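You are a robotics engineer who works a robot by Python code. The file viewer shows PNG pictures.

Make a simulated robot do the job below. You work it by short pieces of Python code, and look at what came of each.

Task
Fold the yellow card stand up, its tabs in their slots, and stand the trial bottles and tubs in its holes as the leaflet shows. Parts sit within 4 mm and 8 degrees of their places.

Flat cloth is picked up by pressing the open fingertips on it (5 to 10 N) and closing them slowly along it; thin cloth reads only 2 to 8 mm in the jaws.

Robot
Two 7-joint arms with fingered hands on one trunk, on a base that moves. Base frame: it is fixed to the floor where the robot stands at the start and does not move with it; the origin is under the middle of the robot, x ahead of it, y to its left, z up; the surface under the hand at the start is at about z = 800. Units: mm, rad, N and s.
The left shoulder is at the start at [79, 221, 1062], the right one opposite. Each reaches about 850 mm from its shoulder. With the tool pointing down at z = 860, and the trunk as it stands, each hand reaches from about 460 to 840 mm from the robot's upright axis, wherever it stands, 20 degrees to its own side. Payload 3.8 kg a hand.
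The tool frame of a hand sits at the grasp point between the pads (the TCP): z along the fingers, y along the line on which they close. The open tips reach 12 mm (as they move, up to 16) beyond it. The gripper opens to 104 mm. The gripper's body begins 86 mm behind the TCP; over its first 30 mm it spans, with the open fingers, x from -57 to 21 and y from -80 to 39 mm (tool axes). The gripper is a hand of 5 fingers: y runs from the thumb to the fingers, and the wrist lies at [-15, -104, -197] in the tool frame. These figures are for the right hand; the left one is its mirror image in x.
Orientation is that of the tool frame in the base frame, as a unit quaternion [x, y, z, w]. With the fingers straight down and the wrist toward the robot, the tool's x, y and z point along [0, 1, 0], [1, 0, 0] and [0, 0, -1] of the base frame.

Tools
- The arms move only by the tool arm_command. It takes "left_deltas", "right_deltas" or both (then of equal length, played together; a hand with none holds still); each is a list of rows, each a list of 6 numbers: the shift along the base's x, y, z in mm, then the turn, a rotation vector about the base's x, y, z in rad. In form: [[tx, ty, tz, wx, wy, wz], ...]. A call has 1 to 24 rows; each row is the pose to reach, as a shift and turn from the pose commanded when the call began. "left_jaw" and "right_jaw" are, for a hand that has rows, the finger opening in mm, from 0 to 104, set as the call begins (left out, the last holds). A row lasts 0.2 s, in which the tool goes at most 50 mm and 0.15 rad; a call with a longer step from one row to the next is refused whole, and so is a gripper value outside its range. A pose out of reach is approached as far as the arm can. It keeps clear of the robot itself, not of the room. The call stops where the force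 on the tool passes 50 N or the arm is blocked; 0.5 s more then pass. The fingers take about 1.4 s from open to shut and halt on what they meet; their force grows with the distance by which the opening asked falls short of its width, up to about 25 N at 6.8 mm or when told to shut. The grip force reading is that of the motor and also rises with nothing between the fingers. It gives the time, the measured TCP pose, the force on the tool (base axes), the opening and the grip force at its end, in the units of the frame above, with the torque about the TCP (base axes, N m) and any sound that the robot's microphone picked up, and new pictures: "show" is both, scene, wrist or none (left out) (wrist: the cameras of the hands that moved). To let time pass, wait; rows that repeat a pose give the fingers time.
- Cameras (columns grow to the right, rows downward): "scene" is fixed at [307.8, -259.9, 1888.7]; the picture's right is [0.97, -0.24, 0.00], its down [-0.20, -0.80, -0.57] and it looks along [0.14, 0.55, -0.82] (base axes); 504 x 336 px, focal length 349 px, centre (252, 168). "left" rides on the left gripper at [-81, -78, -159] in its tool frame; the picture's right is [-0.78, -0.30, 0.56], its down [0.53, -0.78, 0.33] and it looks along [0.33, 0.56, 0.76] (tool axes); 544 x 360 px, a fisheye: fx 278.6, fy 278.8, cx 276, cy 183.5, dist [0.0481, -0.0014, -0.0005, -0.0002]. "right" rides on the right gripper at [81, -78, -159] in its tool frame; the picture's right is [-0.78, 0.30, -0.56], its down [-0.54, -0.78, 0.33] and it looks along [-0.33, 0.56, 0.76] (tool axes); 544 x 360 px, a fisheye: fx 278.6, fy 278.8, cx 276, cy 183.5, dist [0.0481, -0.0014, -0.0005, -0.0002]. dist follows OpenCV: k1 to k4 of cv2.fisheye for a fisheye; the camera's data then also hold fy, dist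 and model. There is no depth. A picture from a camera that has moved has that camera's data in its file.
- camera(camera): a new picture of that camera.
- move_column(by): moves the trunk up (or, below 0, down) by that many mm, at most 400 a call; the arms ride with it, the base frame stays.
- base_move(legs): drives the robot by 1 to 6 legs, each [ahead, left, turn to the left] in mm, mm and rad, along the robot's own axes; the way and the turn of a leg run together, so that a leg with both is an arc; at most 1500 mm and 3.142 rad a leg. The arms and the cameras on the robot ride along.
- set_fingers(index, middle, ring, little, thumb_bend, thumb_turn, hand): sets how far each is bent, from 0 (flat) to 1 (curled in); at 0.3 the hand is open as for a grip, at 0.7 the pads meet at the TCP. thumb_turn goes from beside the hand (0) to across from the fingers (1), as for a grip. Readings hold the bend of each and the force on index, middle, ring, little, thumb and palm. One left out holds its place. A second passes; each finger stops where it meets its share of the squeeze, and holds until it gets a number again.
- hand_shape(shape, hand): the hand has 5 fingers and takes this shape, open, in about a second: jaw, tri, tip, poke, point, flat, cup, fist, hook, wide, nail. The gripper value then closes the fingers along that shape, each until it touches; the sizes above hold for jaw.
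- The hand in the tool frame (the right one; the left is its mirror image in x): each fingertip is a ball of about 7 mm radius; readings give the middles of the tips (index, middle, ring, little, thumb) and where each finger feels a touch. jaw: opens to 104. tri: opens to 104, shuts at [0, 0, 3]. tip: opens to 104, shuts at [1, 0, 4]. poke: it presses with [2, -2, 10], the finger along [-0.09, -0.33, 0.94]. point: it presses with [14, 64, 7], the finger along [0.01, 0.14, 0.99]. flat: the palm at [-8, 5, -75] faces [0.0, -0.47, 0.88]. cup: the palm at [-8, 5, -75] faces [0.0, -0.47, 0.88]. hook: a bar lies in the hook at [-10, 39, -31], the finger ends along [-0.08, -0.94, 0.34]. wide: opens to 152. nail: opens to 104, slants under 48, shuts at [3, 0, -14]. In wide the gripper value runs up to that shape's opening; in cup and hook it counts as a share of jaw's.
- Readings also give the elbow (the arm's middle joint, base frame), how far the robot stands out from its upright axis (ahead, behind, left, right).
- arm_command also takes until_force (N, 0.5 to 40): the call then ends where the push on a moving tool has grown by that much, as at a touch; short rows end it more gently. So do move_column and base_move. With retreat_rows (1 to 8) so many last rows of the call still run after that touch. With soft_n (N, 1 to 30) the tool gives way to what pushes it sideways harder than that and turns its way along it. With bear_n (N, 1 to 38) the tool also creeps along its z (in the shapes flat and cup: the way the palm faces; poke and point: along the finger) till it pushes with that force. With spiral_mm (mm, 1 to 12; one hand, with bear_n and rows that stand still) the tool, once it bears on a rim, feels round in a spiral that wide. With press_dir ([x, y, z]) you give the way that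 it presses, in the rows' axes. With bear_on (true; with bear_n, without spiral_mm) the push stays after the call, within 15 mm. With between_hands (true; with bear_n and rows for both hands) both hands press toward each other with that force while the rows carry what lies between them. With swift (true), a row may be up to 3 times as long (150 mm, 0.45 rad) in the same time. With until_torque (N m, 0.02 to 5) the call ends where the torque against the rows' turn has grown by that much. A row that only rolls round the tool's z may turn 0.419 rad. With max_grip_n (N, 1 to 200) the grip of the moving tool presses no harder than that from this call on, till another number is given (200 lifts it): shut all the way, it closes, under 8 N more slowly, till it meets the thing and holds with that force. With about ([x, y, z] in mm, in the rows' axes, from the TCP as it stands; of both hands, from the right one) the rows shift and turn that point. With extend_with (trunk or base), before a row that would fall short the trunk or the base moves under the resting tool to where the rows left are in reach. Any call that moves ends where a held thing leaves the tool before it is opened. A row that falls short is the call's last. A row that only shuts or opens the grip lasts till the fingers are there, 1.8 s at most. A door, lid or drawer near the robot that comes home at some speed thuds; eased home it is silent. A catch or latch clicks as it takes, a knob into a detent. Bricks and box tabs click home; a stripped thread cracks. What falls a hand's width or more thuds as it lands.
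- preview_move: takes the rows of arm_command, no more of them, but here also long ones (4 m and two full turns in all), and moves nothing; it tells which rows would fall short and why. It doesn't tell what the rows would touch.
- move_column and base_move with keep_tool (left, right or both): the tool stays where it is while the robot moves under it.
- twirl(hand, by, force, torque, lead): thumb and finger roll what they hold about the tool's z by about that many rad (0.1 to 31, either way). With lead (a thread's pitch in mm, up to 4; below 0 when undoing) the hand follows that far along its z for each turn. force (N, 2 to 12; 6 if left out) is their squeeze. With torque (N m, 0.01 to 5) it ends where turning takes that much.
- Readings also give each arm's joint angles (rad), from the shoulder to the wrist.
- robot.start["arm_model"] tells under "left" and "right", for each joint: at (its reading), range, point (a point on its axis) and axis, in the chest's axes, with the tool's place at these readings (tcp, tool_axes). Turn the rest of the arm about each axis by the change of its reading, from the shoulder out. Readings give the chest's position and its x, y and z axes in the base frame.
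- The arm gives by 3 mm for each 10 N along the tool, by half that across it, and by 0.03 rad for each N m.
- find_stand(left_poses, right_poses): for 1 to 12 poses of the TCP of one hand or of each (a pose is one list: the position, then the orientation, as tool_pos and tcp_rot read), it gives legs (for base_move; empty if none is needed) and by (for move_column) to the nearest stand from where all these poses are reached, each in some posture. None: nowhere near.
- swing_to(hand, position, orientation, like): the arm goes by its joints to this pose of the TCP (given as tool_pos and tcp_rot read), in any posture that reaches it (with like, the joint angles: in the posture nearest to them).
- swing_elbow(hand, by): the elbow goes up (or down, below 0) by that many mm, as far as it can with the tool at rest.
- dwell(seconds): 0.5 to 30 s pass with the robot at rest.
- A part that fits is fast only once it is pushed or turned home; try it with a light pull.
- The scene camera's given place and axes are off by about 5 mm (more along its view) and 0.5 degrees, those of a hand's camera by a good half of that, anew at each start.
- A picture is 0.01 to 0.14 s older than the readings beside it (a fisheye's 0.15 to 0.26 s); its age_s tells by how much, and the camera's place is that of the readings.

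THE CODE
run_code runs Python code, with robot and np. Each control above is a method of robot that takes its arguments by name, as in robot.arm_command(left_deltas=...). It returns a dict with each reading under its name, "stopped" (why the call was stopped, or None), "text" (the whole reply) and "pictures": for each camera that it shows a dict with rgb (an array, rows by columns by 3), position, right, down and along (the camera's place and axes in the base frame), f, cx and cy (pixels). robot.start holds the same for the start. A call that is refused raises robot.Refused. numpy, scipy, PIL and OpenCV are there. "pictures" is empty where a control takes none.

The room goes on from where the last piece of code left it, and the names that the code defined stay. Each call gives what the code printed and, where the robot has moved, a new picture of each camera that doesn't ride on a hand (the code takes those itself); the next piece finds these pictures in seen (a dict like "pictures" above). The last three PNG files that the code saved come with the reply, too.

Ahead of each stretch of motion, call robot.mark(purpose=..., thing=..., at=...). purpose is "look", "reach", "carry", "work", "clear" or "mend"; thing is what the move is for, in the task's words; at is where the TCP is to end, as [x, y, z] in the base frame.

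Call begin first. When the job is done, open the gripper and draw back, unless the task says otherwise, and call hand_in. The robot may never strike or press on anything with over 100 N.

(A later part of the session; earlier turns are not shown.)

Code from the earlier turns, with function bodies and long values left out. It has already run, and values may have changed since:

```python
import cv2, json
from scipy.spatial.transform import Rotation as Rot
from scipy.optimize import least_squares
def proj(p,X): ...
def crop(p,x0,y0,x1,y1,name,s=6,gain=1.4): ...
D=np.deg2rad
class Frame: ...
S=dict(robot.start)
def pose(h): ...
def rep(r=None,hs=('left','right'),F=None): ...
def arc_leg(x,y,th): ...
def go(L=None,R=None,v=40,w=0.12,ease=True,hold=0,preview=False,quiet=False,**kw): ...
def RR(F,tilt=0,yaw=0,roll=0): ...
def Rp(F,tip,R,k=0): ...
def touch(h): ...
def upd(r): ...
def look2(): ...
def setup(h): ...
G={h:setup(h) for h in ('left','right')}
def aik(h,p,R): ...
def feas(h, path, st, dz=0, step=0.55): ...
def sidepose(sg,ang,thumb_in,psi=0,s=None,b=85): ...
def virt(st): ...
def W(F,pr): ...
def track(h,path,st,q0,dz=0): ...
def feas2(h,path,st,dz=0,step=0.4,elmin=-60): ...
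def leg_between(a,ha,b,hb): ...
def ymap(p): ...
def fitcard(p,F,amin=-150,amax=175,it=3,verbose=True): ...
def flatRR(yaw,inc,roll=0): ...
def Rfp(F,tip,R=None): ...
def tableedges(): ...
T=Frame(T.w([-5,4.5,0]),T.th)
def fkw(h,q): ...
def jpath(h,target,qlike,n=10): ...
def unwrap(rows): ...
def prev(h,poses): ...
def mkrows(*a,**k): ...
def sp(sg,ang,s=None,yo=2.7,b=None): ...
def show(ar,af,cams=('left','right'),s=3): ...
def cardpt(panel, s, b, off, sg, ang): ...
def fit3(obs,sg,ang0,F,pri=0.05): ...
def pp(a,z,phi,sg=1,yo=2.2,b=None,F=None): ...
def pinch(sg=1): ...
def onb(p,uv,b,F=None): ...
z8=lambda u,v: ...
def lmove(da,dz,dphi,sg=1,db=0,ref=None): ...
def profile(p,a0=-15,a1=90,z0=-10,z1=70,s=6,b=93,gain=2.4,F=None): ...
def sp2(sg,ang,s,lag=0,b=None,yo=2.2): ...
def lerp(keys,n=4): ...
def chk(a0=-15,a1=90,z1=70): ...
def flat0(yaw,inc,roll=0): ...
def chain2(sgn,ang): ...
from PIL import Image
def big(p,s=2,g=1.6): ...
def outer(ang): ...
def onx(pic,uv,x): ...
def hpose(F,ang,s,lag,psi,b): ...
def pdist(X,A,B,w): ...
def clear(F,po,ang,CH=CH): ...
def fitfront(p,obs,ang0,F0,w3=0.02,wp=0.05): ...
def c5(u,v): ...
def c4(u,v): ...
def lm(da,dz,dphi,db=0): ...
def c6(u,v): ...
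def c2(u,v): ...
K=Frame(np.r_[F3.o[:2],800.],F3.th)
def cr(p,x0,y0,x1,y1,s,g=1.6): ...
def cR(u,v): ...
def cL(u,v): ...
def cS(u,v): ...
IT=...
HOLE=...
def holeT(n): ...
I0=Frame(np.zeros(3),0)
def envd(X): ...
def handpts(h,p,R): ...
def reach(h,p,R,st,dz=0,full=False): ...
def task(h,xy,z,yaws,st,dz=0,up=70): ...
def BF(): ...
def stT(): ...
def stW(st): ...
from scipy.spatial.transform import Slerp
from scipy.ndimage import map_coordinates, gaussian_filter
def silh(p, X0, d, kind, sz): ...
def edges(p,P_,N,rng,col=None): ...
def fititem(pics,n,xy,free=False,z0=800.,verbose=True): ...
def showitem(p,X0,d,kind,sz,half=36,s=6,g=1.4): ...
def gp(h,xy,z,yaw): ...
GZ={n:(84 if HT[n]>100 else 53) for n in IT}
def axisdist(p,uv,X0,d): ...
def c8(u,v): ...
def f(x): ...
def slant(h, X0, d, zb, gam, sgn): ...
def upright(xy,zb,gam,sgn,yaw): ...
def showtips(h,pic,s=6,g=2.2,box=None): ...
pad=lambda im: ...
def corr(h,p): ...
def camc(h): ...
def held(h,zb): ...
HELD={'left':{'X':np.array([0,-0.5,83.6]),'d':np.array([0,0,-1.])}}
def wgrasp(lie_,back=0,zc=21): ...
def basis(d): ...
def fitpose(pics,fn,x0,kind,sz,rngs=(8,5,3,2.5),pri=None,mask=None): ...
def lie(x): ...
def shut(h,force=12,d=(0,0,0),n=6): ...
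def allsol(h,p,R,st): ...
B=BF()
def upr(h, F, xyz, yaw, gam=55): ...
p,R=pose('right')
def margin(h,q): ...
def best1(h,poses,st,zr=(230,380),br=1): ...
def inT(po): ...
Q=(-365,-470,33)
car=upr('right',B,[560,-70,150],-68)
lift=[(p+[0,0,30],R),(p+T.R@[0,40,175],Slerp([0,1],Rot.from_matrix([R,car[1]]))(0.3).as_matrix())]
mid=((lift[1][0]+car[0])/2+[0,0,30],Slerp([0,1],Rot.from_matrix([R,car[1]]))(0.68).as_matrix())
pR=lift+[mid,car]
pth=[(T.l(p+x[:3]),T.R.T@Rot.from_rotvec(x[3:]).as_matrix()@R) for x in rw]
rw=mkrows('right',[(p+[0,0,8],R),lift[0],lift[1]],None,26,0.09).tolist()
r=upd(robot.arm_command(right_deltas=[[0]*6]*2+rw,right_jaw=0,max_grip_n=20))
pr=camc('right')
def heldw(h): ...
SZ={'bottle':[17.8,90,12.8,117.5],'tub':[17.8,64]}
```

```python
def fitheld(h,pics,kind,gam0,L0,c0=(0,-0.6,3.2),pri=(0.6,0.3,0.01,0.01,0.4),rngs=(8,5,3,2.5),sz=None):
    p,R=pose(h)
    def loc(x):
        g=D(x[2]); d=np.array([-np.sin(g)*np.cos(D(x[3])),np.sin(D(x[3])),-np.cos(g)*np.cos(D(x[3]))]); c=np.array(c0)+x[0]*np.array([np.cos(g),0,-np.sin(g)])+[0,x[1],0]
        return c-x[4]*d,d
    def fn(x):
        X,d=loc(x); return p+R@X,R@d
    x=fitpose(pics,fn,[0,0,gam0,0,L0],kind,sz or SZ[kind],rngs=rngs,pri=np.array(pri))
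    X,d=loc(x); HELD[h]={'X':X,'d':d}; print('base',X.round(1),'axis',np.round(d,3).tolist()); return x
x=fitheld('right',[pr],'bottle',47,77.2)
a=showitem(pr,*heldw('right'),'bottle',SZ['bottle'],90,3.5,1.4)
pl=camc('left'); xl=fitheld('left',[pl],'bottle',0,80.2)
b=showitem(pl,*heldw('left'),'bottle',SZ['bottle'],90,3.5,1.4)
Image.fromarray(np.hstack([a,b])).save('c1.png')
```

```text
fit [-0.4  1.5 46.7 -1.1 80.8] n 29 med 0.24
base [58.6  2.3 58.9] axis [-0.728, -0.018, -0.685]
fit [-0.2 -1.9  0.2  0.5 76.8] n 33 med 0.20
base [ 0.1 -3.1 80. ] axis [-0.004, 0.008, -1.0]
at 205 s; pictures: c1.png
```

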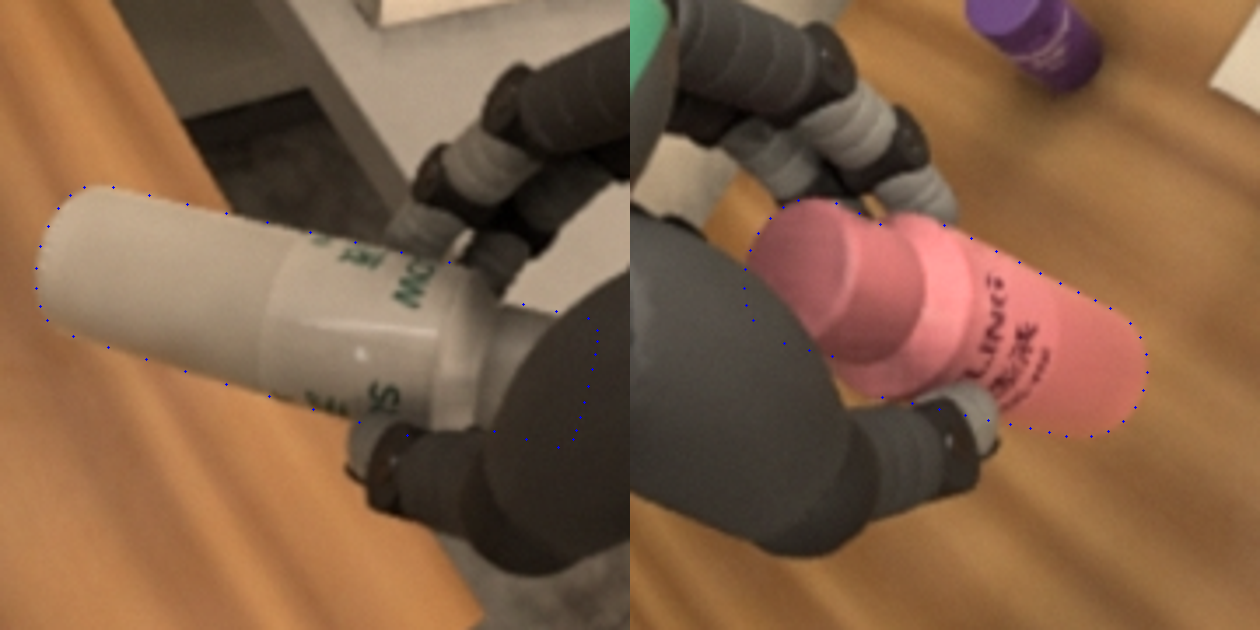

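```python
p,R=pose('right')
car=upr('right',B,[560,-70,150],-68)
mid=((p+car[0])/2+[0,0,32],Slerp([0,1],Rot.from_matrix([R,car[1]]))(0.55).as_matrix())
r=go(R=[mid,car],v=30,w=0.10); print(T.l(np.array(S['right_elbow'])),r.get('heard'))
if r['stopped'] is None:
    b_,hb=stW(Q); r=upd(robot.base_move(legs=[arc_leg(b_[0],b_[1],hb)])); rep(r); print(stT())
pl=camc('left'); pr=camc('right'); Image.fromarray(big(pl)).save('l.png'); Image.fromarray(big(pr,2,1.3)).save('r.png')
```

```text
t 207.8 stopped: None | ["right joints allow a turn about the tool's z of: [1.745, -0.524]"]
right pos [ 186.  -900.8  233. ] y [0.99, -0.14, -0.02] z [-0.11, -0.72, -0.69] F [-0.4 -0.5 -1.4] w 28.0 ff [9.6, 8.7, 0.0, 0.0, 18.6, 0.0] q [2.28, 0.37, -1.7, 1.81, -2.1, 1.72, -2.47]
[-127.5 -985.3  387.9] None
t 210.9 stopped: None | []
left pos [-232.1  149.5  204.8] y [0.82, 0.57, 0.0] z [0.0, -0.0, -1.0] F [ 1.1  0.5 -1.3] w 29.5 ff [6.1, 5.1, 0.0, 0.0, 10.9, 0.0] q [0.71, 2.32, -0.48, 2.01, 2.16, -0.75, 0.09]
right pos [ 141.  -221.8  232.3] y [0.58, 0.82, -0.02] z [0.59, -0.43, -0.69] F [ 0.5  0.1 -0.2] w 27.7 ff [9.4, 8.7, 0.0, 0.0, 18.1, 0.0] q [2.28, 0.38, -1.7, 1.81, -2.1, 1.72, -2.47]
(np.float64(-368.0), np.float64(-473.0), 32.7)
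at 211 s; pictures: scene, l.png, r.png
```

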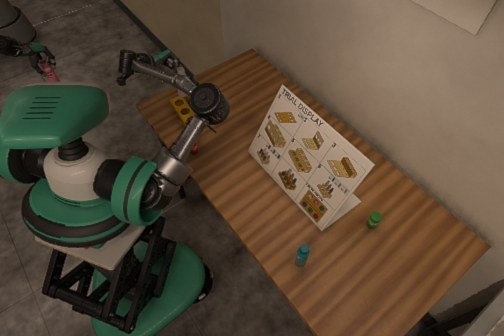

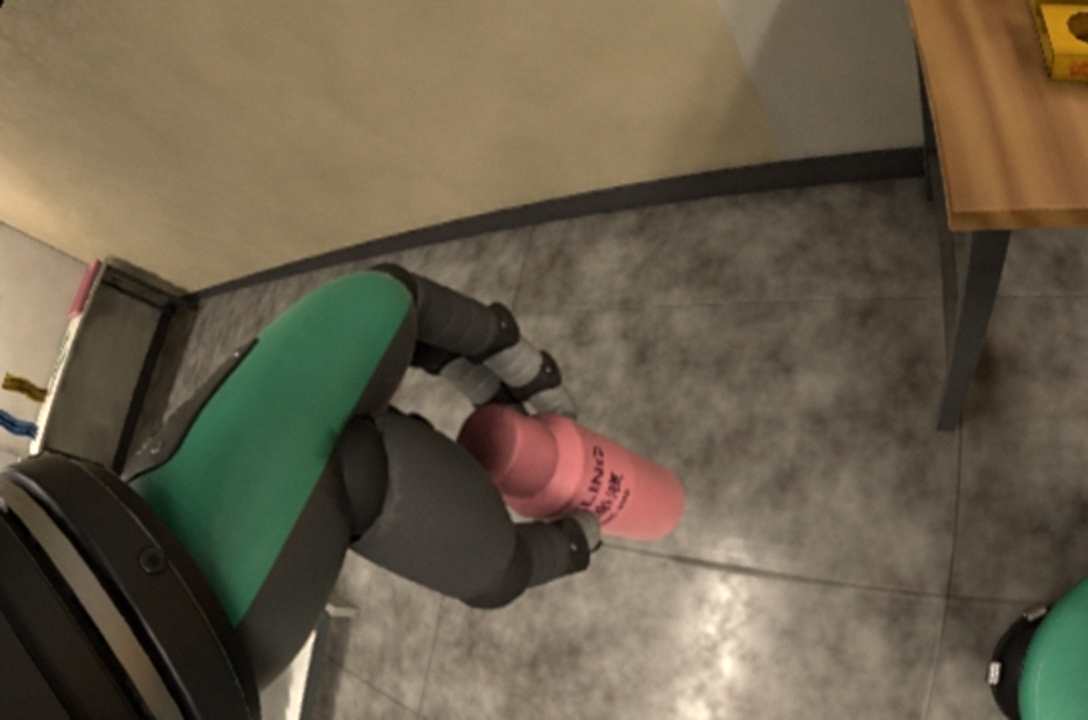

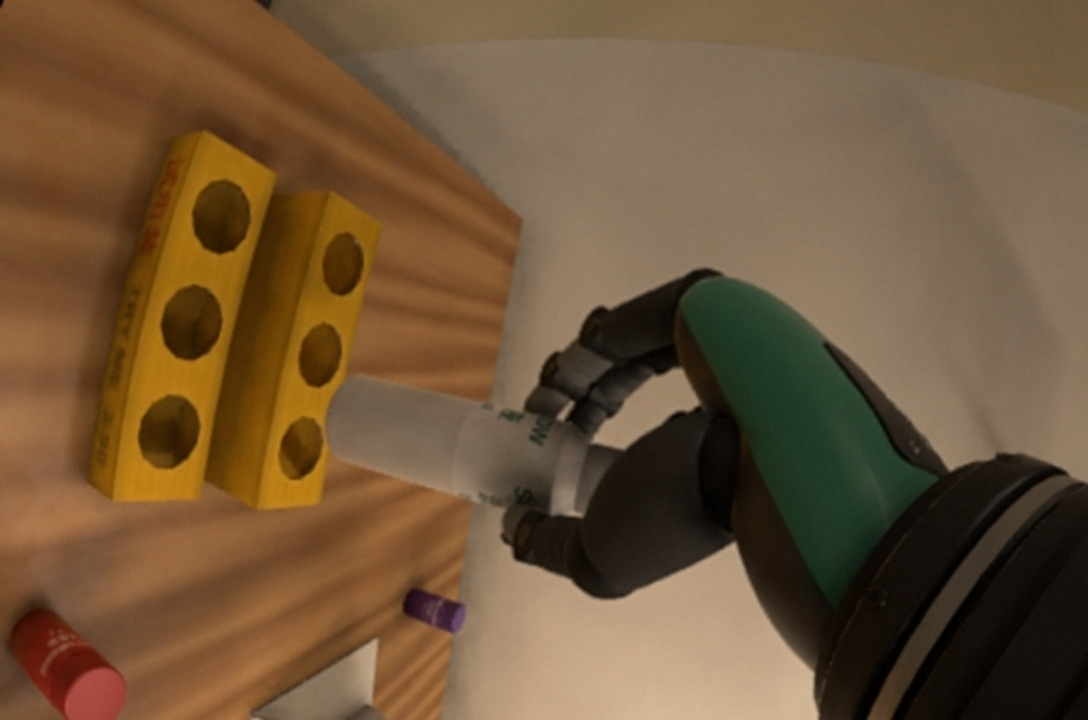

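```python
ZR,ZF=57.4,32.0
def standpts(F,names,rh=19.15):
    P_=[];N=[]; t=np.linspace(0,2*np.pi,24,endpoint=False)+.13
    for n in names:
        a,b=HOLE[n]; u=np.c_[np.cos(t),np.sin(t),0*t]; P_.append(np.array([a,b,ZR if a>0 else ZF])+rh*u); N.append(-u)
    return F.w(np.vstack(P_)),np.vstack(N)@F.R.T
def yedges(p,P_,N,rng):
    # from the yellow top (outside) into the hole: first clear drop
    uv=proj(p,P_); n=proj(p,P_+N*0.5)-uv; n/=np.linalg.norm(n,axis=1)[:,None]
    off=np.arange(-rng,rng+.01,.25); Q_=uv[:,None]+off[None,:,None]*n[:,None]-0.5
    rgb=np.stack([map_coordinates(p['rgb'][...,c].astype(float),[Q_[...,1],Q_[...,0]],order=1,mode='nearest') for c in range(3)],-1)
    Y=rgb[...,0]+rgb[...,1]-rgb[...,2]; g=Y[:,:-6]-Y[:,6:]; o=off[3:-3]
    i=(g*np.exp(-(o/rng)**2/2)).argmax(1); gm=g[np.arange(len(g)),i]
    w=np.maximum(g-0.6*gm[:,None],0)*(abs(o[None]-o[i][:,None])<1.3); dd=(w*o).sum(1)/(w.sum(1)+1e-9)
    yel=(rgb[...,2]<0.42*rgb[...,0])&(rgb[...,1]>0.45*rgb[...,0])
    ok=(gm>0.1*Y[:,0])&yel[:,0]&yel[:,-1]&(uv[:,0]>3)&(uv[:,0]<p['rgb'].shape[1]-3)&(uv[:,1]>3)&(uv[:,1]<p['rgb'].shape[0]-3)
    return uv+dd[:,None]*n,n,ok
def fitstand(p,F0,names=tuple(HOLE),rngs=(9,6,4,2.5,2.5),wz=0.1):
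    x=np.zeros(5); fr=lambda x:Frame(F0.w(x[:3]),F0.th+D(x[3]))
    for rng in rngs:
        e=yedges(p,*standpts(fr(x),names,19.15+x[4]),rng)
        def res(y): return np.r_[((proj(p,standpts(fr(y),names,19.15+y[4])[0])-e[0])*e[1]).sum(1)[e[2]],wz*y[2],0.5*y[4],0.05*y[3]]
        so=least_squares(res,x,loss='cauchy',f_scale=.5); x=so.x
    F=fr(x); print('stand off',x.round(2).tolist(),'n',e[2].sum(),'med %.2f'%np.median(abs(so.fun)),'T',T.l(F.o),'%.1f deg'%np.rad2deg(F.th-T.th)); return F
def showall(p,F,h=None,kind='bottle',box=None,s=4,g=1.6,names=tuple(HOLE)):
    X=standpts(F,names)[0]; uv=proj(p,X); pts=[(uv,(0,255,255))]
    if h: pts.append((proj(p,silh(p,*(heldw(h) if isinstance(h,str) else h),kind,SZ[kind])[0]),(0,0,255)))
    al=np.vstack([q[0] for q in pts]); x0,y0,x1,y1=box or (*np.maximum(al.min(0)-15,0).astype(int),*np.minimum(al.max(0)+15,[544,360]).astype(int))
    im=cr(p,x0,y0,x1,y1,s,g).copy()
    for q,c in pts:
        for u in (q-[x0,y0])*s: cv2.circle(im,(int(u[0]),int(u[1])),1,c,-1)
    return im
KR=fitstand(pr,K); x=fitheld('right',[pr],'bottle',47,79)
Image.fromarray(showall(pr,KR,'right',s=4)).save('c1.png')
hov=upr('right',KR,[*HOLE['white'],ZR+16],-35+5.4)
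def segd(A,B,X):
    e=B-A; t=np.clip((X-A)@e/(e@e),0,1); return np.linalg.norm(X-A-t[:,None]*e,axis=1)
Hp,r_=handpts('right',*hov); Hp=np.vstack([Hp,hov[0]+np.array([[8,22,3],[8,33,-10],[8,42,-35],[8,30,-70],[-30,25,-75]])@hov[1].T]); r_=np.r_[r_,8,9,10,14,14]
tg=KR.w([*HOLE['white'],ZR+10])
for xy in ((150,80),(220,80),(280,80),(330,40),(300,0)):
    for yw in (-20,-40,-60):
        po=gp('left',xy,215,yw); cpos=po[0]+po[1]@[-81,-78,-159]; pic=dict(pl); p0,R0_=pose('left')
        for k in ('right','down','along'): pic[k]=po[1]@R0_.T@np.array(pl[k])
        pic['position']=cpos; Lp2,lr=handpts('left',*po)
        print(xy,yw,'px',proj(pic,tg).round(0),'occl %.0f'%(segd(cpos,tg,Hp)-r_).min(),'hands %.0f'%(np.linalg.norm(Lp2[:,None]-Hp[None],axis=2)-lr[:,None]-r_[None]).min(),best1('left',[inT(po)],stT(),zr=(230,480),br=0)[:2])
```

```text
stand off [4.2, 1.18, 3.92, -0.06, 0.35] n 143 med 0.10 T [ 182.2 -203.8    3.9] -5.5 deg
fit [-0.  -0.7 47.7 -1.1 79. ] n 31 med 0.22
base [58.4  0.2 56.4] axis [-0.739, -0.019, -0.673]
(150, 80) -20 px [418.  79.] occl 14 hands 116 (-9,)
(150, 80) -40 px [359.  82.] occl 24 hands 124 (-9,)
(150, 80) -60 px [308. 101.] occl 32 hands 117 (-9,)
(220, 80) -20 px [465. 101.] occl 4 hands 122 (-9,)
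(220, 80) -40 px [406.  86.] occl 15 hands 137 (-9,)
(220, 80) -60 px [351.  91.] occl 24 hands 126 (-9,)
(280, 80) -20 px [509. 125.] occl 4 hands 130 (-9,)
(280, 80) -40 px [451.  91.] occl 12 hands 159 (-9,)
(280, 80) -60 px [391.  82.] occl 19 hands 152 (-9,)
(330, 40) -20 px [531. 177.] occl -7 hands 114 (-9,)
(330, 40) -40 px [486. 126.] occl -5 hands 138 (-9,)
(330, 40) -60 px [432.  99.] occl 6 hands 152 (-9,)
(300, 0) -20 px [488. 191.] occl -6 hands 83 (-9,)
(300, 0) -40 px [454. 152.] occl -0 hands 101 (-9,)
(300, 0) -60 px [411. 130.] occl 1 hands 105 (-9,)
at 211 s; pictures: c1.png
```

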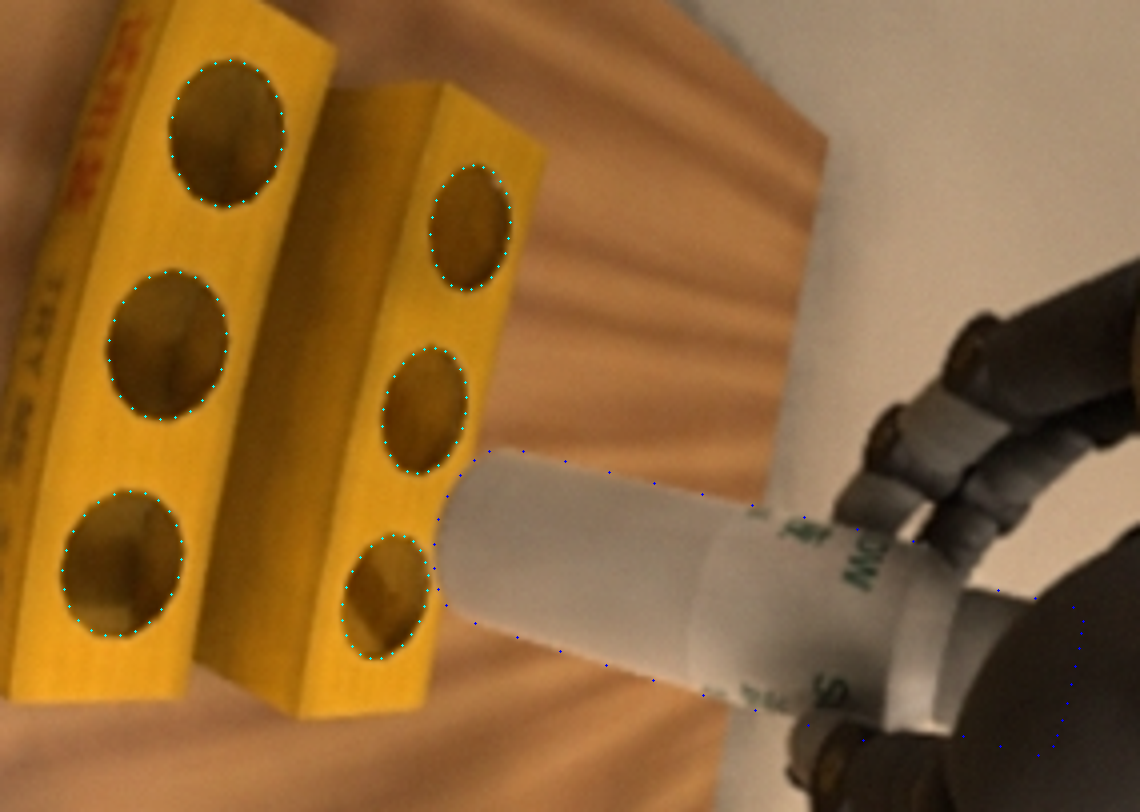

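```python
for xy in ((0,80),(50,60),(100,50),(60,20),(120,20),(180,10)):
    for yw in (10,-10,-30):
      for z in (190,):
        po=gp('left',xy,z,yw); cpos=po[0]+po[1]@[-81,-78,-159]; pic=dict(pl); p0,R0_=pose('left')
        for k in ('right','down','along'): pic[k]=po[1]@R0_.T@np.array(pl[k])
        pic['position']=cpos; Lp2,lr=handpts('left',*po)
        print(xy,yw,'px',proj(pic,tg).round(0),'occl %.0f'%(segd(cpos,tg,Hp)-r_).min(),'hands %.0f'%(np.linalg.norm(Lp2[:,None]-Hp[None],axis=2)-lr[:,None]-r_[None]).min(),best1('left',[inT(po)],stT(),zr=(230,480),br=0)[:2])
```

```text
(0, 80) 10 px [443.  25.] occl 19 hands 109 (0.84, 310)
(0, 80) -10 px [367.  29.] occl 22 hands 140 (0.83, 313)
(0, 80) -30 px [302.  53.] occl 33 hands 133 (0.7, 315)
(50, 60) 10 px [450.  53.] occl 23 hands 65 (0.83, 305)
(50, 60) -10 px [380.  50.] occl 29 hands 102 (0.83, 309)
(50, 60) -30 px [319.  66.] occl 37 hands 119 (0.71, 312)
(100, 50) 10 px [465.  83.] occl 10 hands 40 (0.88, 321)
(100, 50) -10 px [401.  70.] occl 25 hands 72 (0.88, 323)
(100, 50) -30 px [342.  77.] occl 32 hands 104 (0.72, 324)
(60, 20) 10 px [426.  71.] occl 6 hands 29 (0.86, 320)
(60, 20) -10 px [365.  71.] occl 20 hands 65 (0.84, 324)
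(60, 20) -30 px [310.  88.] occl 25 hands 84 (0.76, 325)
(120, 20) 10 px [451. 107.] occl -9 hands 12 (0.86, 318)
(120, 20) -10 px [396.  92.] occl 10 hands 39 (0.88, 321)
(120, 20) -30 px [343.  97.] occl 24 hands 70 (0.75, 322)
(180, 10) 10 px [469. 155.] occl -11 hands 21 (0.85, 317)
(180, 10) -10 px [426. 126.] occl -5 hands 31 (0.66, 279)
(180, 10) -30 px [379. 115.] occl 4 hands 60 (-0.54, 372)
at 211 s; pictures: none, as the robot has not moved
```

```python
KA=Frame(np.r_[KR.o[:2]-T.R[:2,:2]@[1.5,0],801.5],KR.th)
hov=upr('right',KA,[*HOLE['white'],ZR+16],-30); p,R=pose('right')
pR=[(hov[0]+(p-hov[0])*[.2,.2,.55],hov[1]),hov]
pL=[gp('left',(70,55),190,-22)]
r=go(L=pL,R=pR,v=25,w=0.08,preview=True)
r=go(L=pL,R=pR,v=25,w=0.08); print(T.l(np.array(S['left_elbow'])),T.l(np.array(S['right_elbow'])))
pl=camc('left'); pr=camc('right')
KR=fitstand(pr,KA); x=fitheld('right',[pr],'bottle',47.5,79)
KLc=fitstand(pl,KA)
Image.fromarray(showall(pr,KR,'right',s=4)).save('c1.png'); Image.fromarray(showall(pl,KLc,'right',s=5)).save('c2.png')
print('base in stand (R cam)',KR.l(heldw('right')[0]),KR.R.T@heldw('right')[1])
```

```text
14 every row is in reach
left fingertips at the last pose, as now bent (base frame): [[143.0, 984.0, 987.0], [142.0, 1002.0, 987.0], [117.0, 1017.0, 1057.0], [116.0, 1029.0, 1062.0], [99.0, 991.0, 988.0]]
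right fingertips at the last pose, as now bent (base frame): [[345.0, 887.0, 947.0], [356.0, 883.0, 961.0], [311.0, 870.0, 1020.0], [316.0, 868.0, 1032.0], [340.0, 843.0, 955.0]]
t 214.9 stopped: None | ["left joints allow a turn about the tool's z of: [0.349, -1.745]", "right joints allow a turn about the tool's z of: [1.396, -0.349]"]
left pos [ 71.8  53.7 190.4] y [0.93, -0.38, 0.0] z [0.0, -0.0, -1.0] F [ 0.4 -0.2 -2.2] w 29.5 ff [6.2, 5.3, 0.1, 0.0, 10.9, 0.0] q [-0.78, 2.43, 1.02, 1.21, 2.4, -1.04, -0.69]
right pos [ 224.5 -149.2  156.2] y [0.58, 0.81, -0.01] z [0.59, -0.44, -0.68] F [ 0.3  0.1 -0.8] w 27.7 ff [9.4, 8.5, 0.0, 0.0, 17.9, 0.0] q [2.1, 0.18, -1.83, 1.37, -2.25, 1.46, -2.55]
[-337.7   17.8  378.8] [  69.1 -481.6  340.3]
stand off [0.85, 1.88, 1.34, 0.12, 0.42] n 130 med 0.10 T [ 181.7 -202.     2.8] -5.4 deg
fit [ 0.5  0.3 48.4 -0.4 80.1] n 32 med 0.23
base [60.2  0.3 56. ] axis [-0.748, -0.007, -0.664]
stand off [-7.99, 6.57, 1.66, -0.26, 0.26] n 117 med 0.16 T [ 173.4 -196.5    3.2] -5.8 deg
base in stand (R cam) [37.6 55.6 71.1] [ 0. -0.  1.]
at 215 s; pictures: scene, c1.png, c2.png
```

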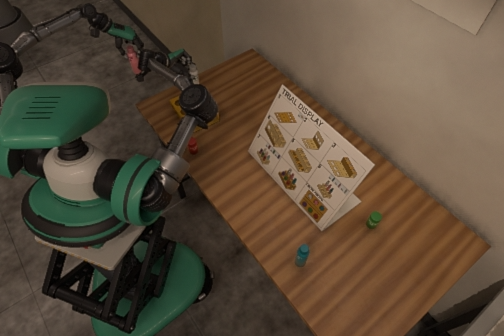

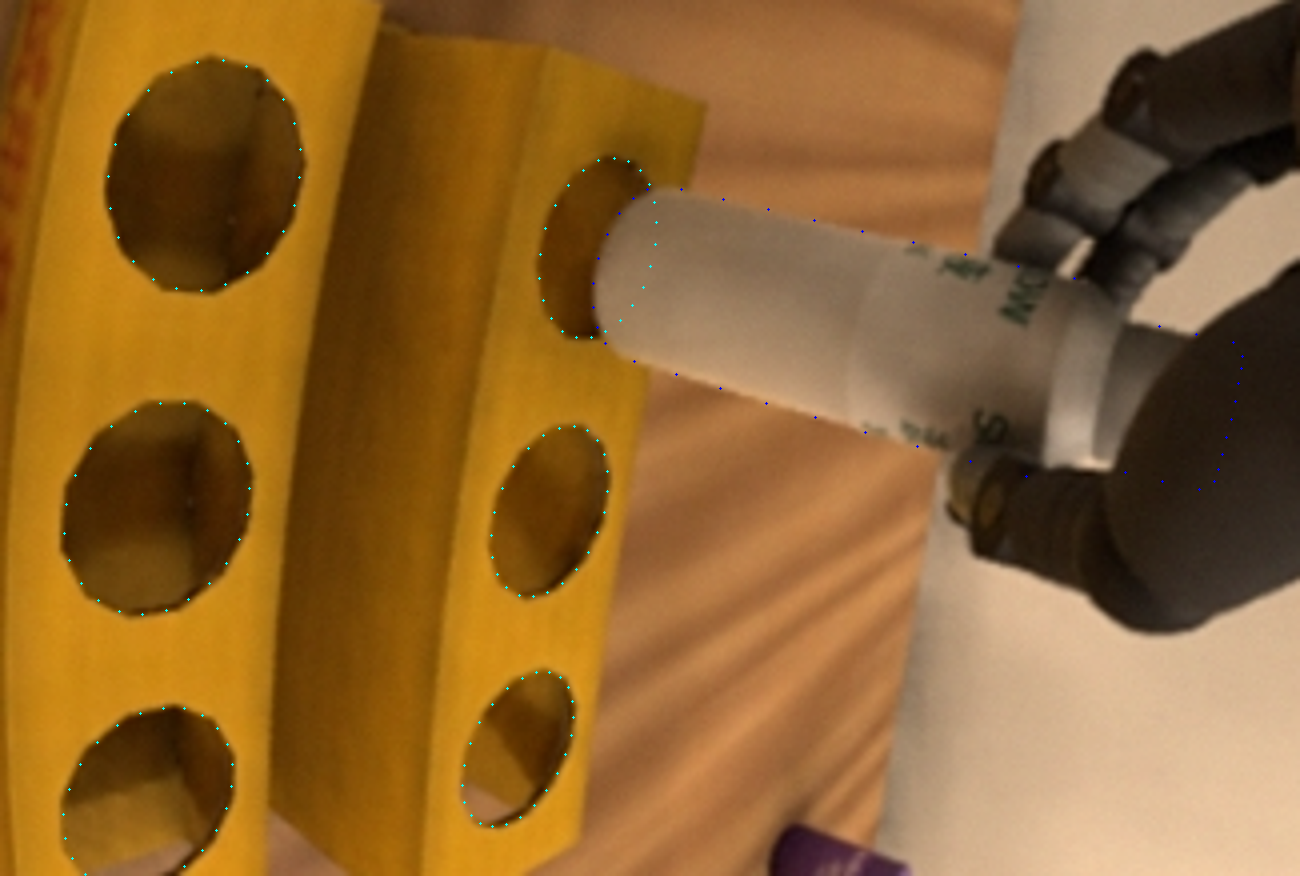

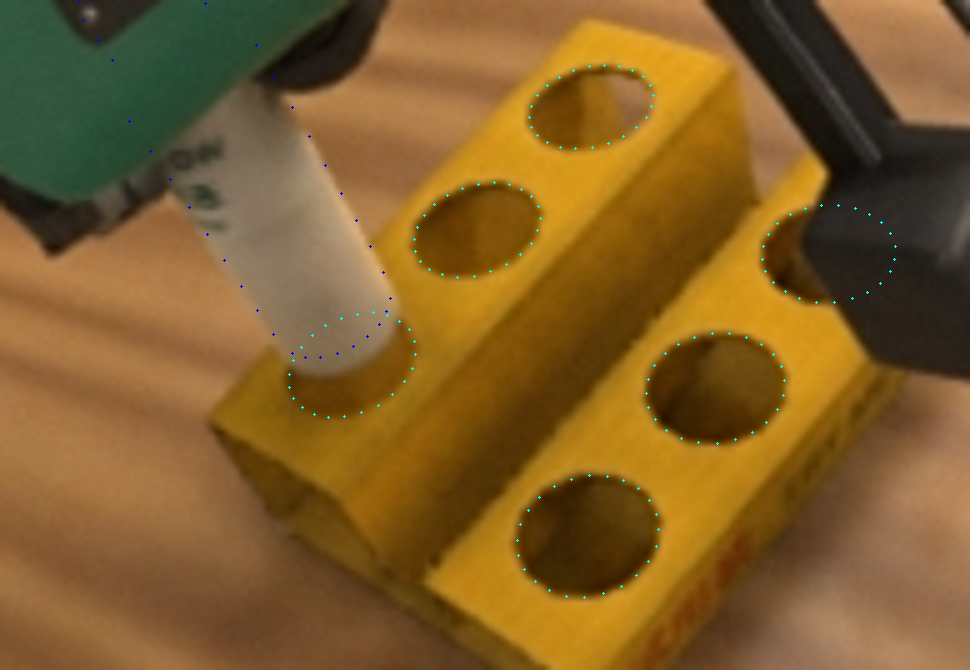

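```python
def rebase(p,Fown,Fref):
    q=dict(p); M_=Fref.R@Fown.R.T; q['position']=Fref.o+M_@(np.array(p['position'])-Fown.o)
    for k in ('right','down','along'): q[k]=M_@np.array(p[k])
    return q
def smask(kind,zmax=None,bottom=True,top=False):
    zs=[];
    if kind=='bottle': zs=list(np.linspace(4,SZ[kind][1]-4,9))*2+[110]*6
    else: zs=list(np.linspace(4,SZ[kind][1]-3,8))*2
    m=[z<=zmax for z in zs]
    for i in range(9): m+=[bottom,top]
    return np.array(m)
def fit2(pics,masks,F,x0,kind,free_r=True):
    sz=np.array(SZ[kind],float); x=np.r_[x0,0.]
    def fn(x):
        d=np.array([x[3]/57.3,x[4]/57.3,1]); s=sz.copy(); s[0]+=x[5]; return F.w(x[:3]),F.R@d/np.linalg.norm(d),kind,s
    for rng in (6,4,2.5,2.5):
        E=[edges(p,*silh(p,*fn(x)),rng) for p in pics]
        def res(y): return np.r_[np.concatenate([((proj(p,silh(p,*fn(y))[0])-e[0])*e[1]).sum(1)[e[2]&m] for p,e,m in zip(pics,E,masks)]),0.05*(y[:5]-x0),(0.3 if free_r else 30)*y[5]]
        so=least_squares(res,x,loss='cauchy',f_scale=.5); x=so.x
    print('base',x[:3].round(1),'tilt a,b',x[3:5].round(1),'r %.2f'%(sz[0]+x[5]),'n',[int((e[2]&m).sum()) for e,m in zip(E,masks)],'med %.2f'%np.median(abs(so.fun))); return x,fn(x)
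pl2=rebase(pl,KLc,KR)
X_,d_=heldw('right'); d_=KR.R.T@d_
x,fp=fit2([pr,pl2],[smask('bottle',70),smask('bottle',60)],KR,np.r_[KR.l(X_),d_[:2]*57.3],'bottle')
Image.fromarray(showall(pl2,KR,fp[:2],s=8,names=('white',))).save('c2.png'); Image.fromarray(showall(pr,KR,fp[:2],s=6,names=('white',))).save('c1.png')
```

```text
base [39.2 55.2 70.3] tilt a,b [-0.2  0.4] r 17.86 n [23, 21] med 0.17
at 215 s; pictures: c2.png, c1.png
```

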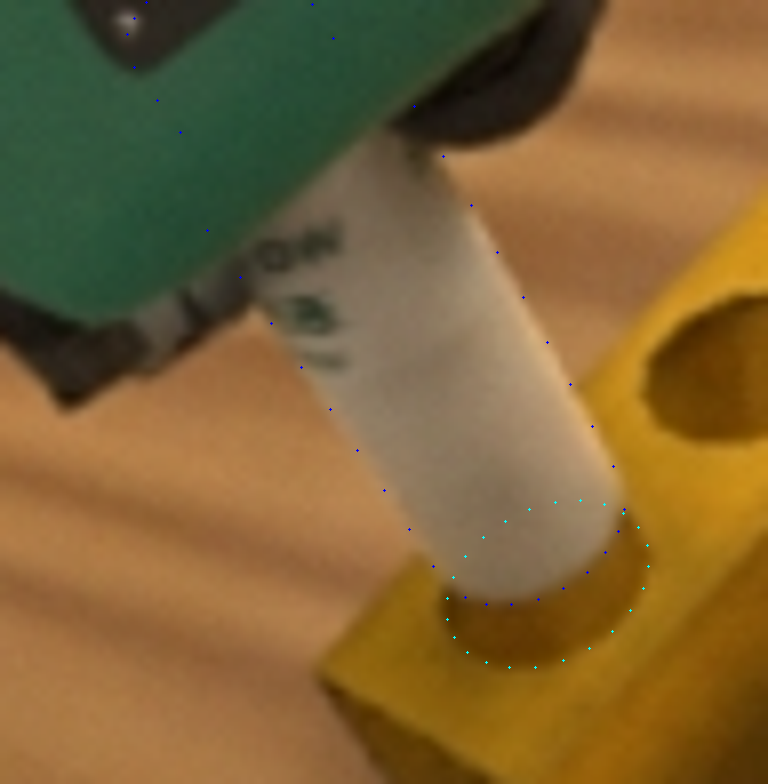

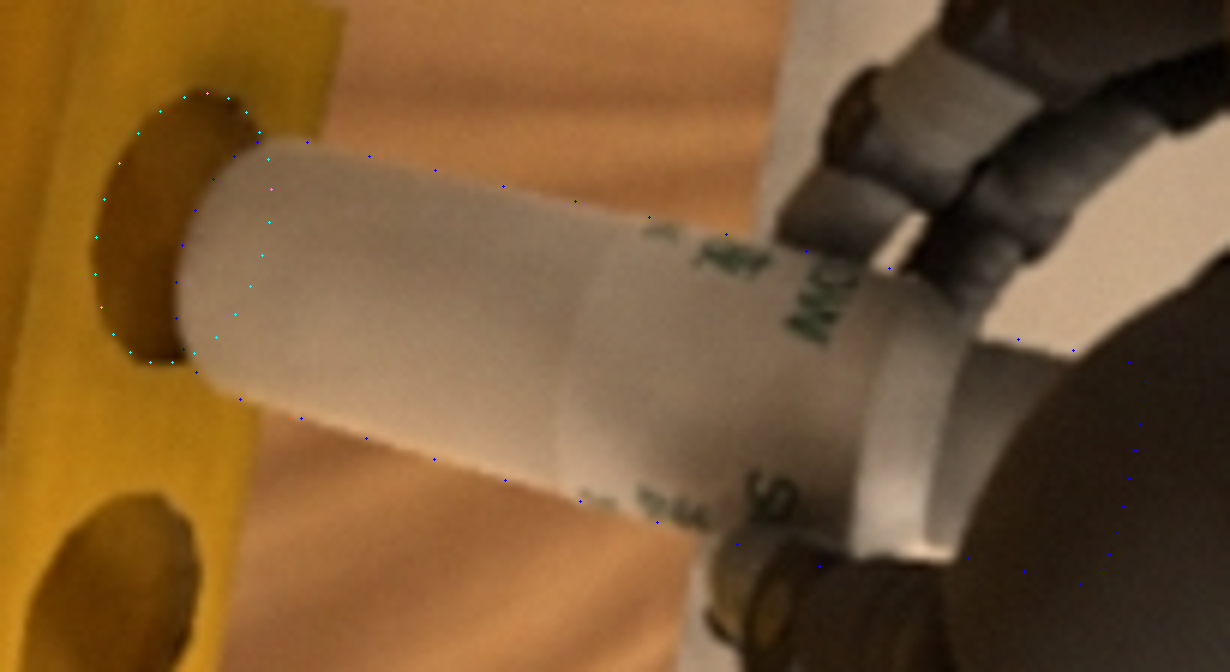

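```python
def lower(h,F,da,db,z0,ztop,uf=2.5,extra=4):
    # z0: present height of the item's foot in F
    pts=[[da*.7,db*.7,-(z0-ztop)*.3],[da,db,-(z0-ztop)+4],[da,db,-(z0-ztop)+1],[da,db,-(z0-ztop)-2],[da,db,-(z0-ztop)-6]]
    zend=-(z0-2.5); z=pts[-1][2]
    pts+=[[da,db,zz] for zz in np.linspace(z,zend+4,int(np.ceil((z-zend-4)/5))+1)[1:]]+[[da,db,zend+1],[da,db,zend-1.5],[da,db,zend-extra]]
    p0,_=pose(h)
    r=upd(robot.arm_command(**{h+'_deltas':[np.r_[F.R@np.array(q),0,0,0].tolist() for q in pts]},until_force=uf)); rep(r,hs=(h,))
    print('moved',(F.R.T@(pose(h)[0]-p0)).round(1),'foot z %.1f'%(z0+pose(h)[0][2]-p0[2]),'rows',len(pts)); return r
p,R=pose('right'); print(best1('right',[inT((p+[0,0,-70],R))],stT()))
r=lower('right',KR,0.9,2.2,70.5,ZR)
pl=camc('left'); pr=camc('right')
Image.fromarray(big(pr,2,1.5)).save('r.png'); crop(pl,270,20,460,170,s=5,gain=1.6,name='c2.png')
```

```text
(0.54, 314, 97, 182)
t 219.0 stopped: stopped in row 17 (right hand): the force on the tool changed by as much as was asked; the commanded pose now lies on the row's line, as far along as the tool got | ["right joints allow a turn about the tool's z of: [1.396, -0.349]", "stopped in row 17 (right hand): the force on the tool changed by as much as was asked; the commanded pose now lies on the row's line, as far along as the tool got"]
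right pos [ 224.4 -147.6   89. ] y [0.58, 0.81, -0.01] z [0.59, -0.44, -0.68] F [ 0.3  0.7 -0.4] w 27.8 ff [8.6, 8.7, 0.0, 0.0, 17.5, 0.0] q [2.0, 0.16, -1.91, 1.36, -2.33, 1.41, -2.45]
moved [ -0.3   1.6 -67.2] foot z 3.3 rows 17
at 219 s; pictures: scene, r.png, c2.png
```

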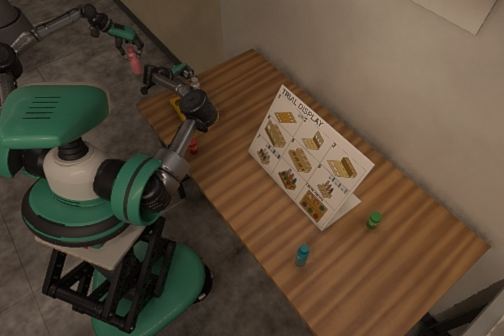

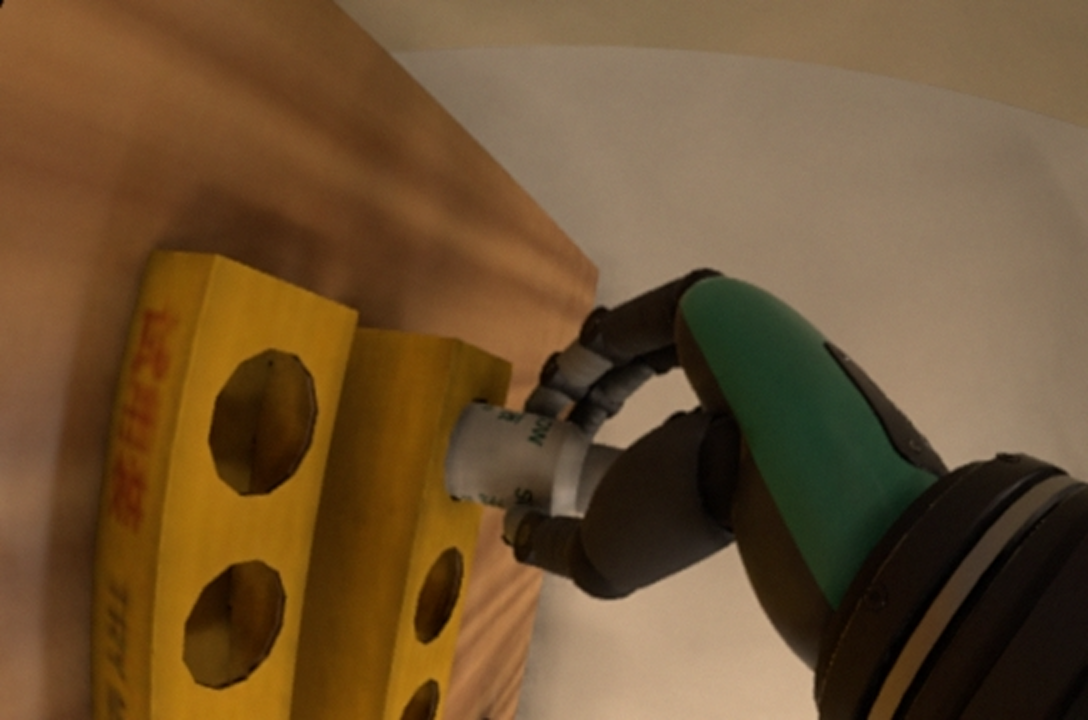

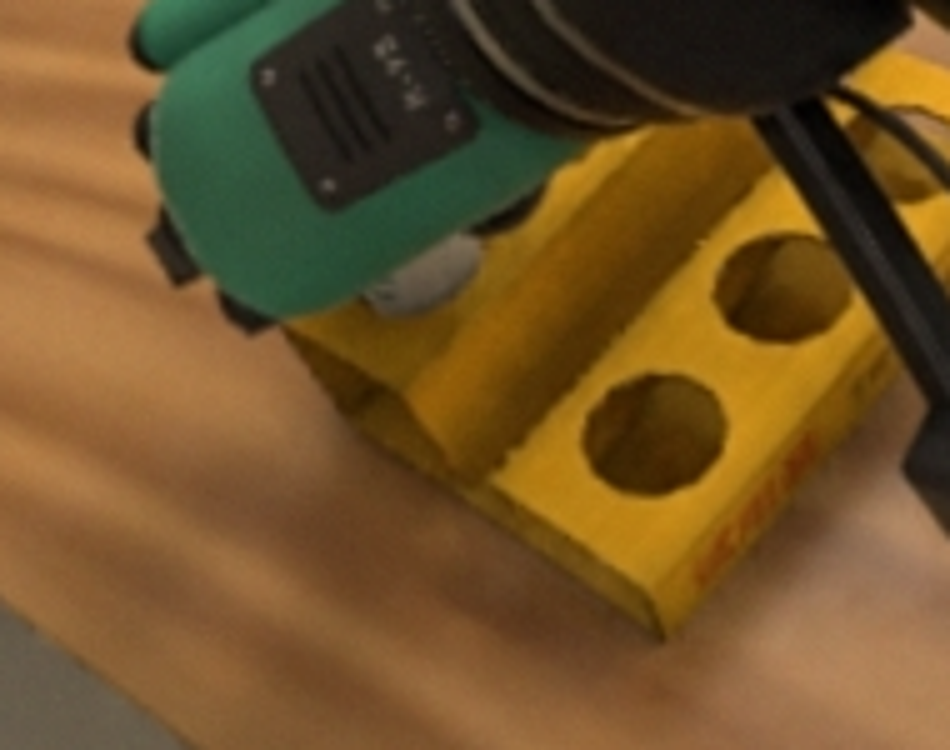

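```python
B=BF(); p,R=pose('right')
RC=(B.w([510,-300,225]),RR(B,0,-3))
sl=Slerp([0,1],Rot.from_matrix([R,RC[1]]))
w1=(p-20*R[:,2]+[0,0,50],R); w2=(p+T.R@[-25,-75,125],sl(0.3).as_matrix())
pR=[w1,w2,RC]
rw=mkrows('right',pR,None,30,0.10); pth=[inT((p+x[:3],Rot.from_rotvec(x[3:]).as_matrix()@R)) for x in rw]
print(np.c_[track('right',pth,stT(),S['right_joint angles']),[x[0] for x in pth]].round(2)[::3],len(rw))
print(robot.preview_move(right_deltas=rw.tolist())['text'].split('\n')[0])
robot.mark(purpose='clear',thing='white bottle',at=RC[0].tolist())
r=upd(robot.arm_command(right_deltas=[[0]*6]*2+rw.tolist(),right_jaw=60)); rep(r,hs=('right',)); print(r.get('heard'),T.l(np.array(S['right_elbow'])))
pl=camc('left'); pr=camc('right')
Image.fromarray(big(pr,2,1.5)).save('r.png'); Image.fromarray(big(pl,2,1.5)).save('l.png')
```

```text
[[   2.     0.1   -1.9    1.4   -2.3    1.4   -2.5   67.2 -470.3  320.4  221.6 -145.    99.9]
 [   2.2    0.2   -1.8    1.4   -2.1    1.5   -2.5   63.7 -485.7  358.9  210.2 -150.9  176.2]
 [   2.4    0.5   -1.9    1.7   -1.9    1.5   -2.3   76.  -581.5  400.2  198.4 -235.5  215.4]
 [   2.3    0.8   -1.7    1.9   -1.9    1.5   -2.3   89.9 -676.8  357.8  200.5 -317.9  221.8]
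 [   2.2    1.2   -1.5    2.    -1.8    1.5   -2.3   64.  -769.8  312.5  214.3 -409.4  224.7]] 15
every row is in reach
t 223.9 stopped: None | ["right joints allow a turn about the tool's z of: [2.269, -0.349]"]
right pos [ 223.7 -448.   225.3] y [0.87, 0.5, 0.0] z [0.0, -0.01, -1.0] F [ 0.2 -0.5  0.2] w 60.2 ff [0.0, 0.0, 0.0, 0.1, 0.0, 0.0] q [2.17, 1.35, -1.46, 2.05, -1.74, 1.46, -2.39]
None [  38.9 -800.8  301.4]
at 224 s; pictures: scene, r.png, l.png
```

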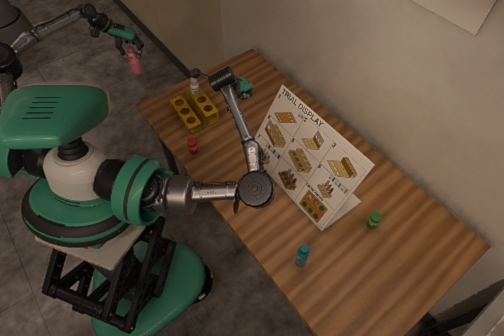

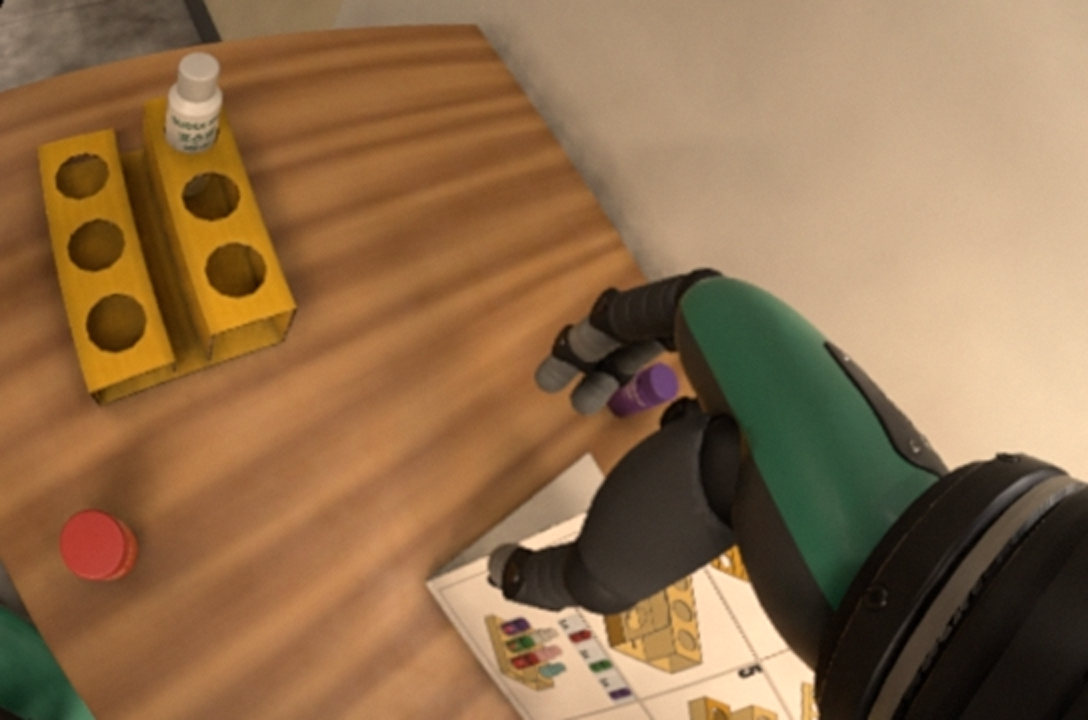

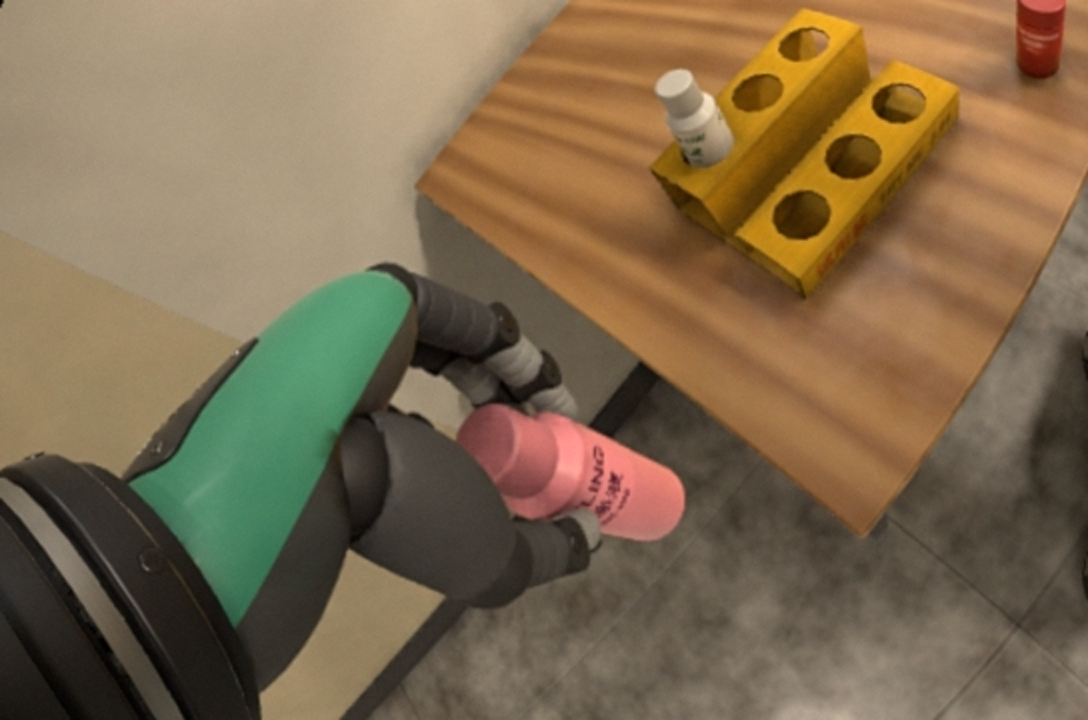

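```python
nm=('pink','teal','purple','green','red')
KLc=fitstand(pl,KLc,nm); KR=fitstand(pr,KR,nm)
HELD['left']={'X':np.array([0.1,-2.0,81.5]),'d':np.array([0,0,-1.])}
def over_hole(h,F,n,z,yaw):
    R_=RR(T,0,yaw); return F.w([*HOLE[n],z])-R_@HELD[h]['X'],R_
hov=over_hole('left',KLc,'pink',ZR+16,-25); p,R=pose('left')
pL=[gp('left',(125,-120),190,-24),(hov[0]+T.R@[-14,-5,18],hov[1]),hov]
rw=mkrows('left',pL,None,28,0.10); pth=[inT((p+x[:3],Rot.from_rotvec(x[3:]).as_matrix()@R)) for x in rw]
print(np.c_[track('left',pth,stT(),S['left_joint angles']),[x[0] for x in pth]].round(2)[::2],len(rw))
r=go(L=pL+[(hov[0]-[0,0,72],hov[1])],v=28,preview=True)
```

```text
stand off [0.34, 0.62, -0.81, -0.23, 0.34] n 117 med 0.16 T [ 173.8 -195.9    2.3] -6.0 deg
stand off [2.36, -5.03, -1.51, -0.72, 0.11] n 119 med 0.14 T [ 183.6 -207.3    1.3] -6.1 deg
[[   1.5    0.5   -0.5    1.2    1.2   -1.7   -0.5 -275.     4.8  201.8   72.4   43.6  190.5]
 [   1.4    0.5   -0.5    1.4    1.2   -1.7   -0.4 -263.3   -7.6  183.8   81.4  -12.1  190.4]
 [   1.4    0.3   -0.5    1.5    1.1   -1.7   -0.3 -241.9  -27.1  173.7   98.2  -65.8  190.3]
 [   1.4    0.2   -0.5    1.4    1.    -1.7   -0.2 -216.4  -51.8  171.3  121.6 -114.   190. ]
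 [   1.4    0.1   -0.6    1.4    0.9   -1.7   -0.2 -187.7  -84.8  176.5  155.6 -162.8  187.4]
 [   1.5   -0.1   -0.6    1.2    0.8   -1.6   -0.2 -164.  -118.8  188.5  194.4 -202.3  178.1]
 [   1.5   -0.1   -0.6    1.1    0.8   -1.5   -0.3 -159.2 -127.2  191.6  214.9 -201.   157.2]] 13
16 left hand would fall short: row 8, 9, 10, 11, 12, 13, 14, 15, 16 (row 8: joint 2 at its end (1 is at the shoulder); short by 16.0 mm and 0.0 rad; another posture of the arm reaches the last pose; with extend_with the robot looks for a place from which the rows are in reach)
left fingertips at the last pose, as now bent (base frame): [[374.0, 804.0, 882.0], [374.0, 822.0, 883.0], [351.0, 839.0, 952.0], [350.0, 851.0, 957.0], [331.0, 814.0, 883.0]]
at 224 s; pictures: scene
```

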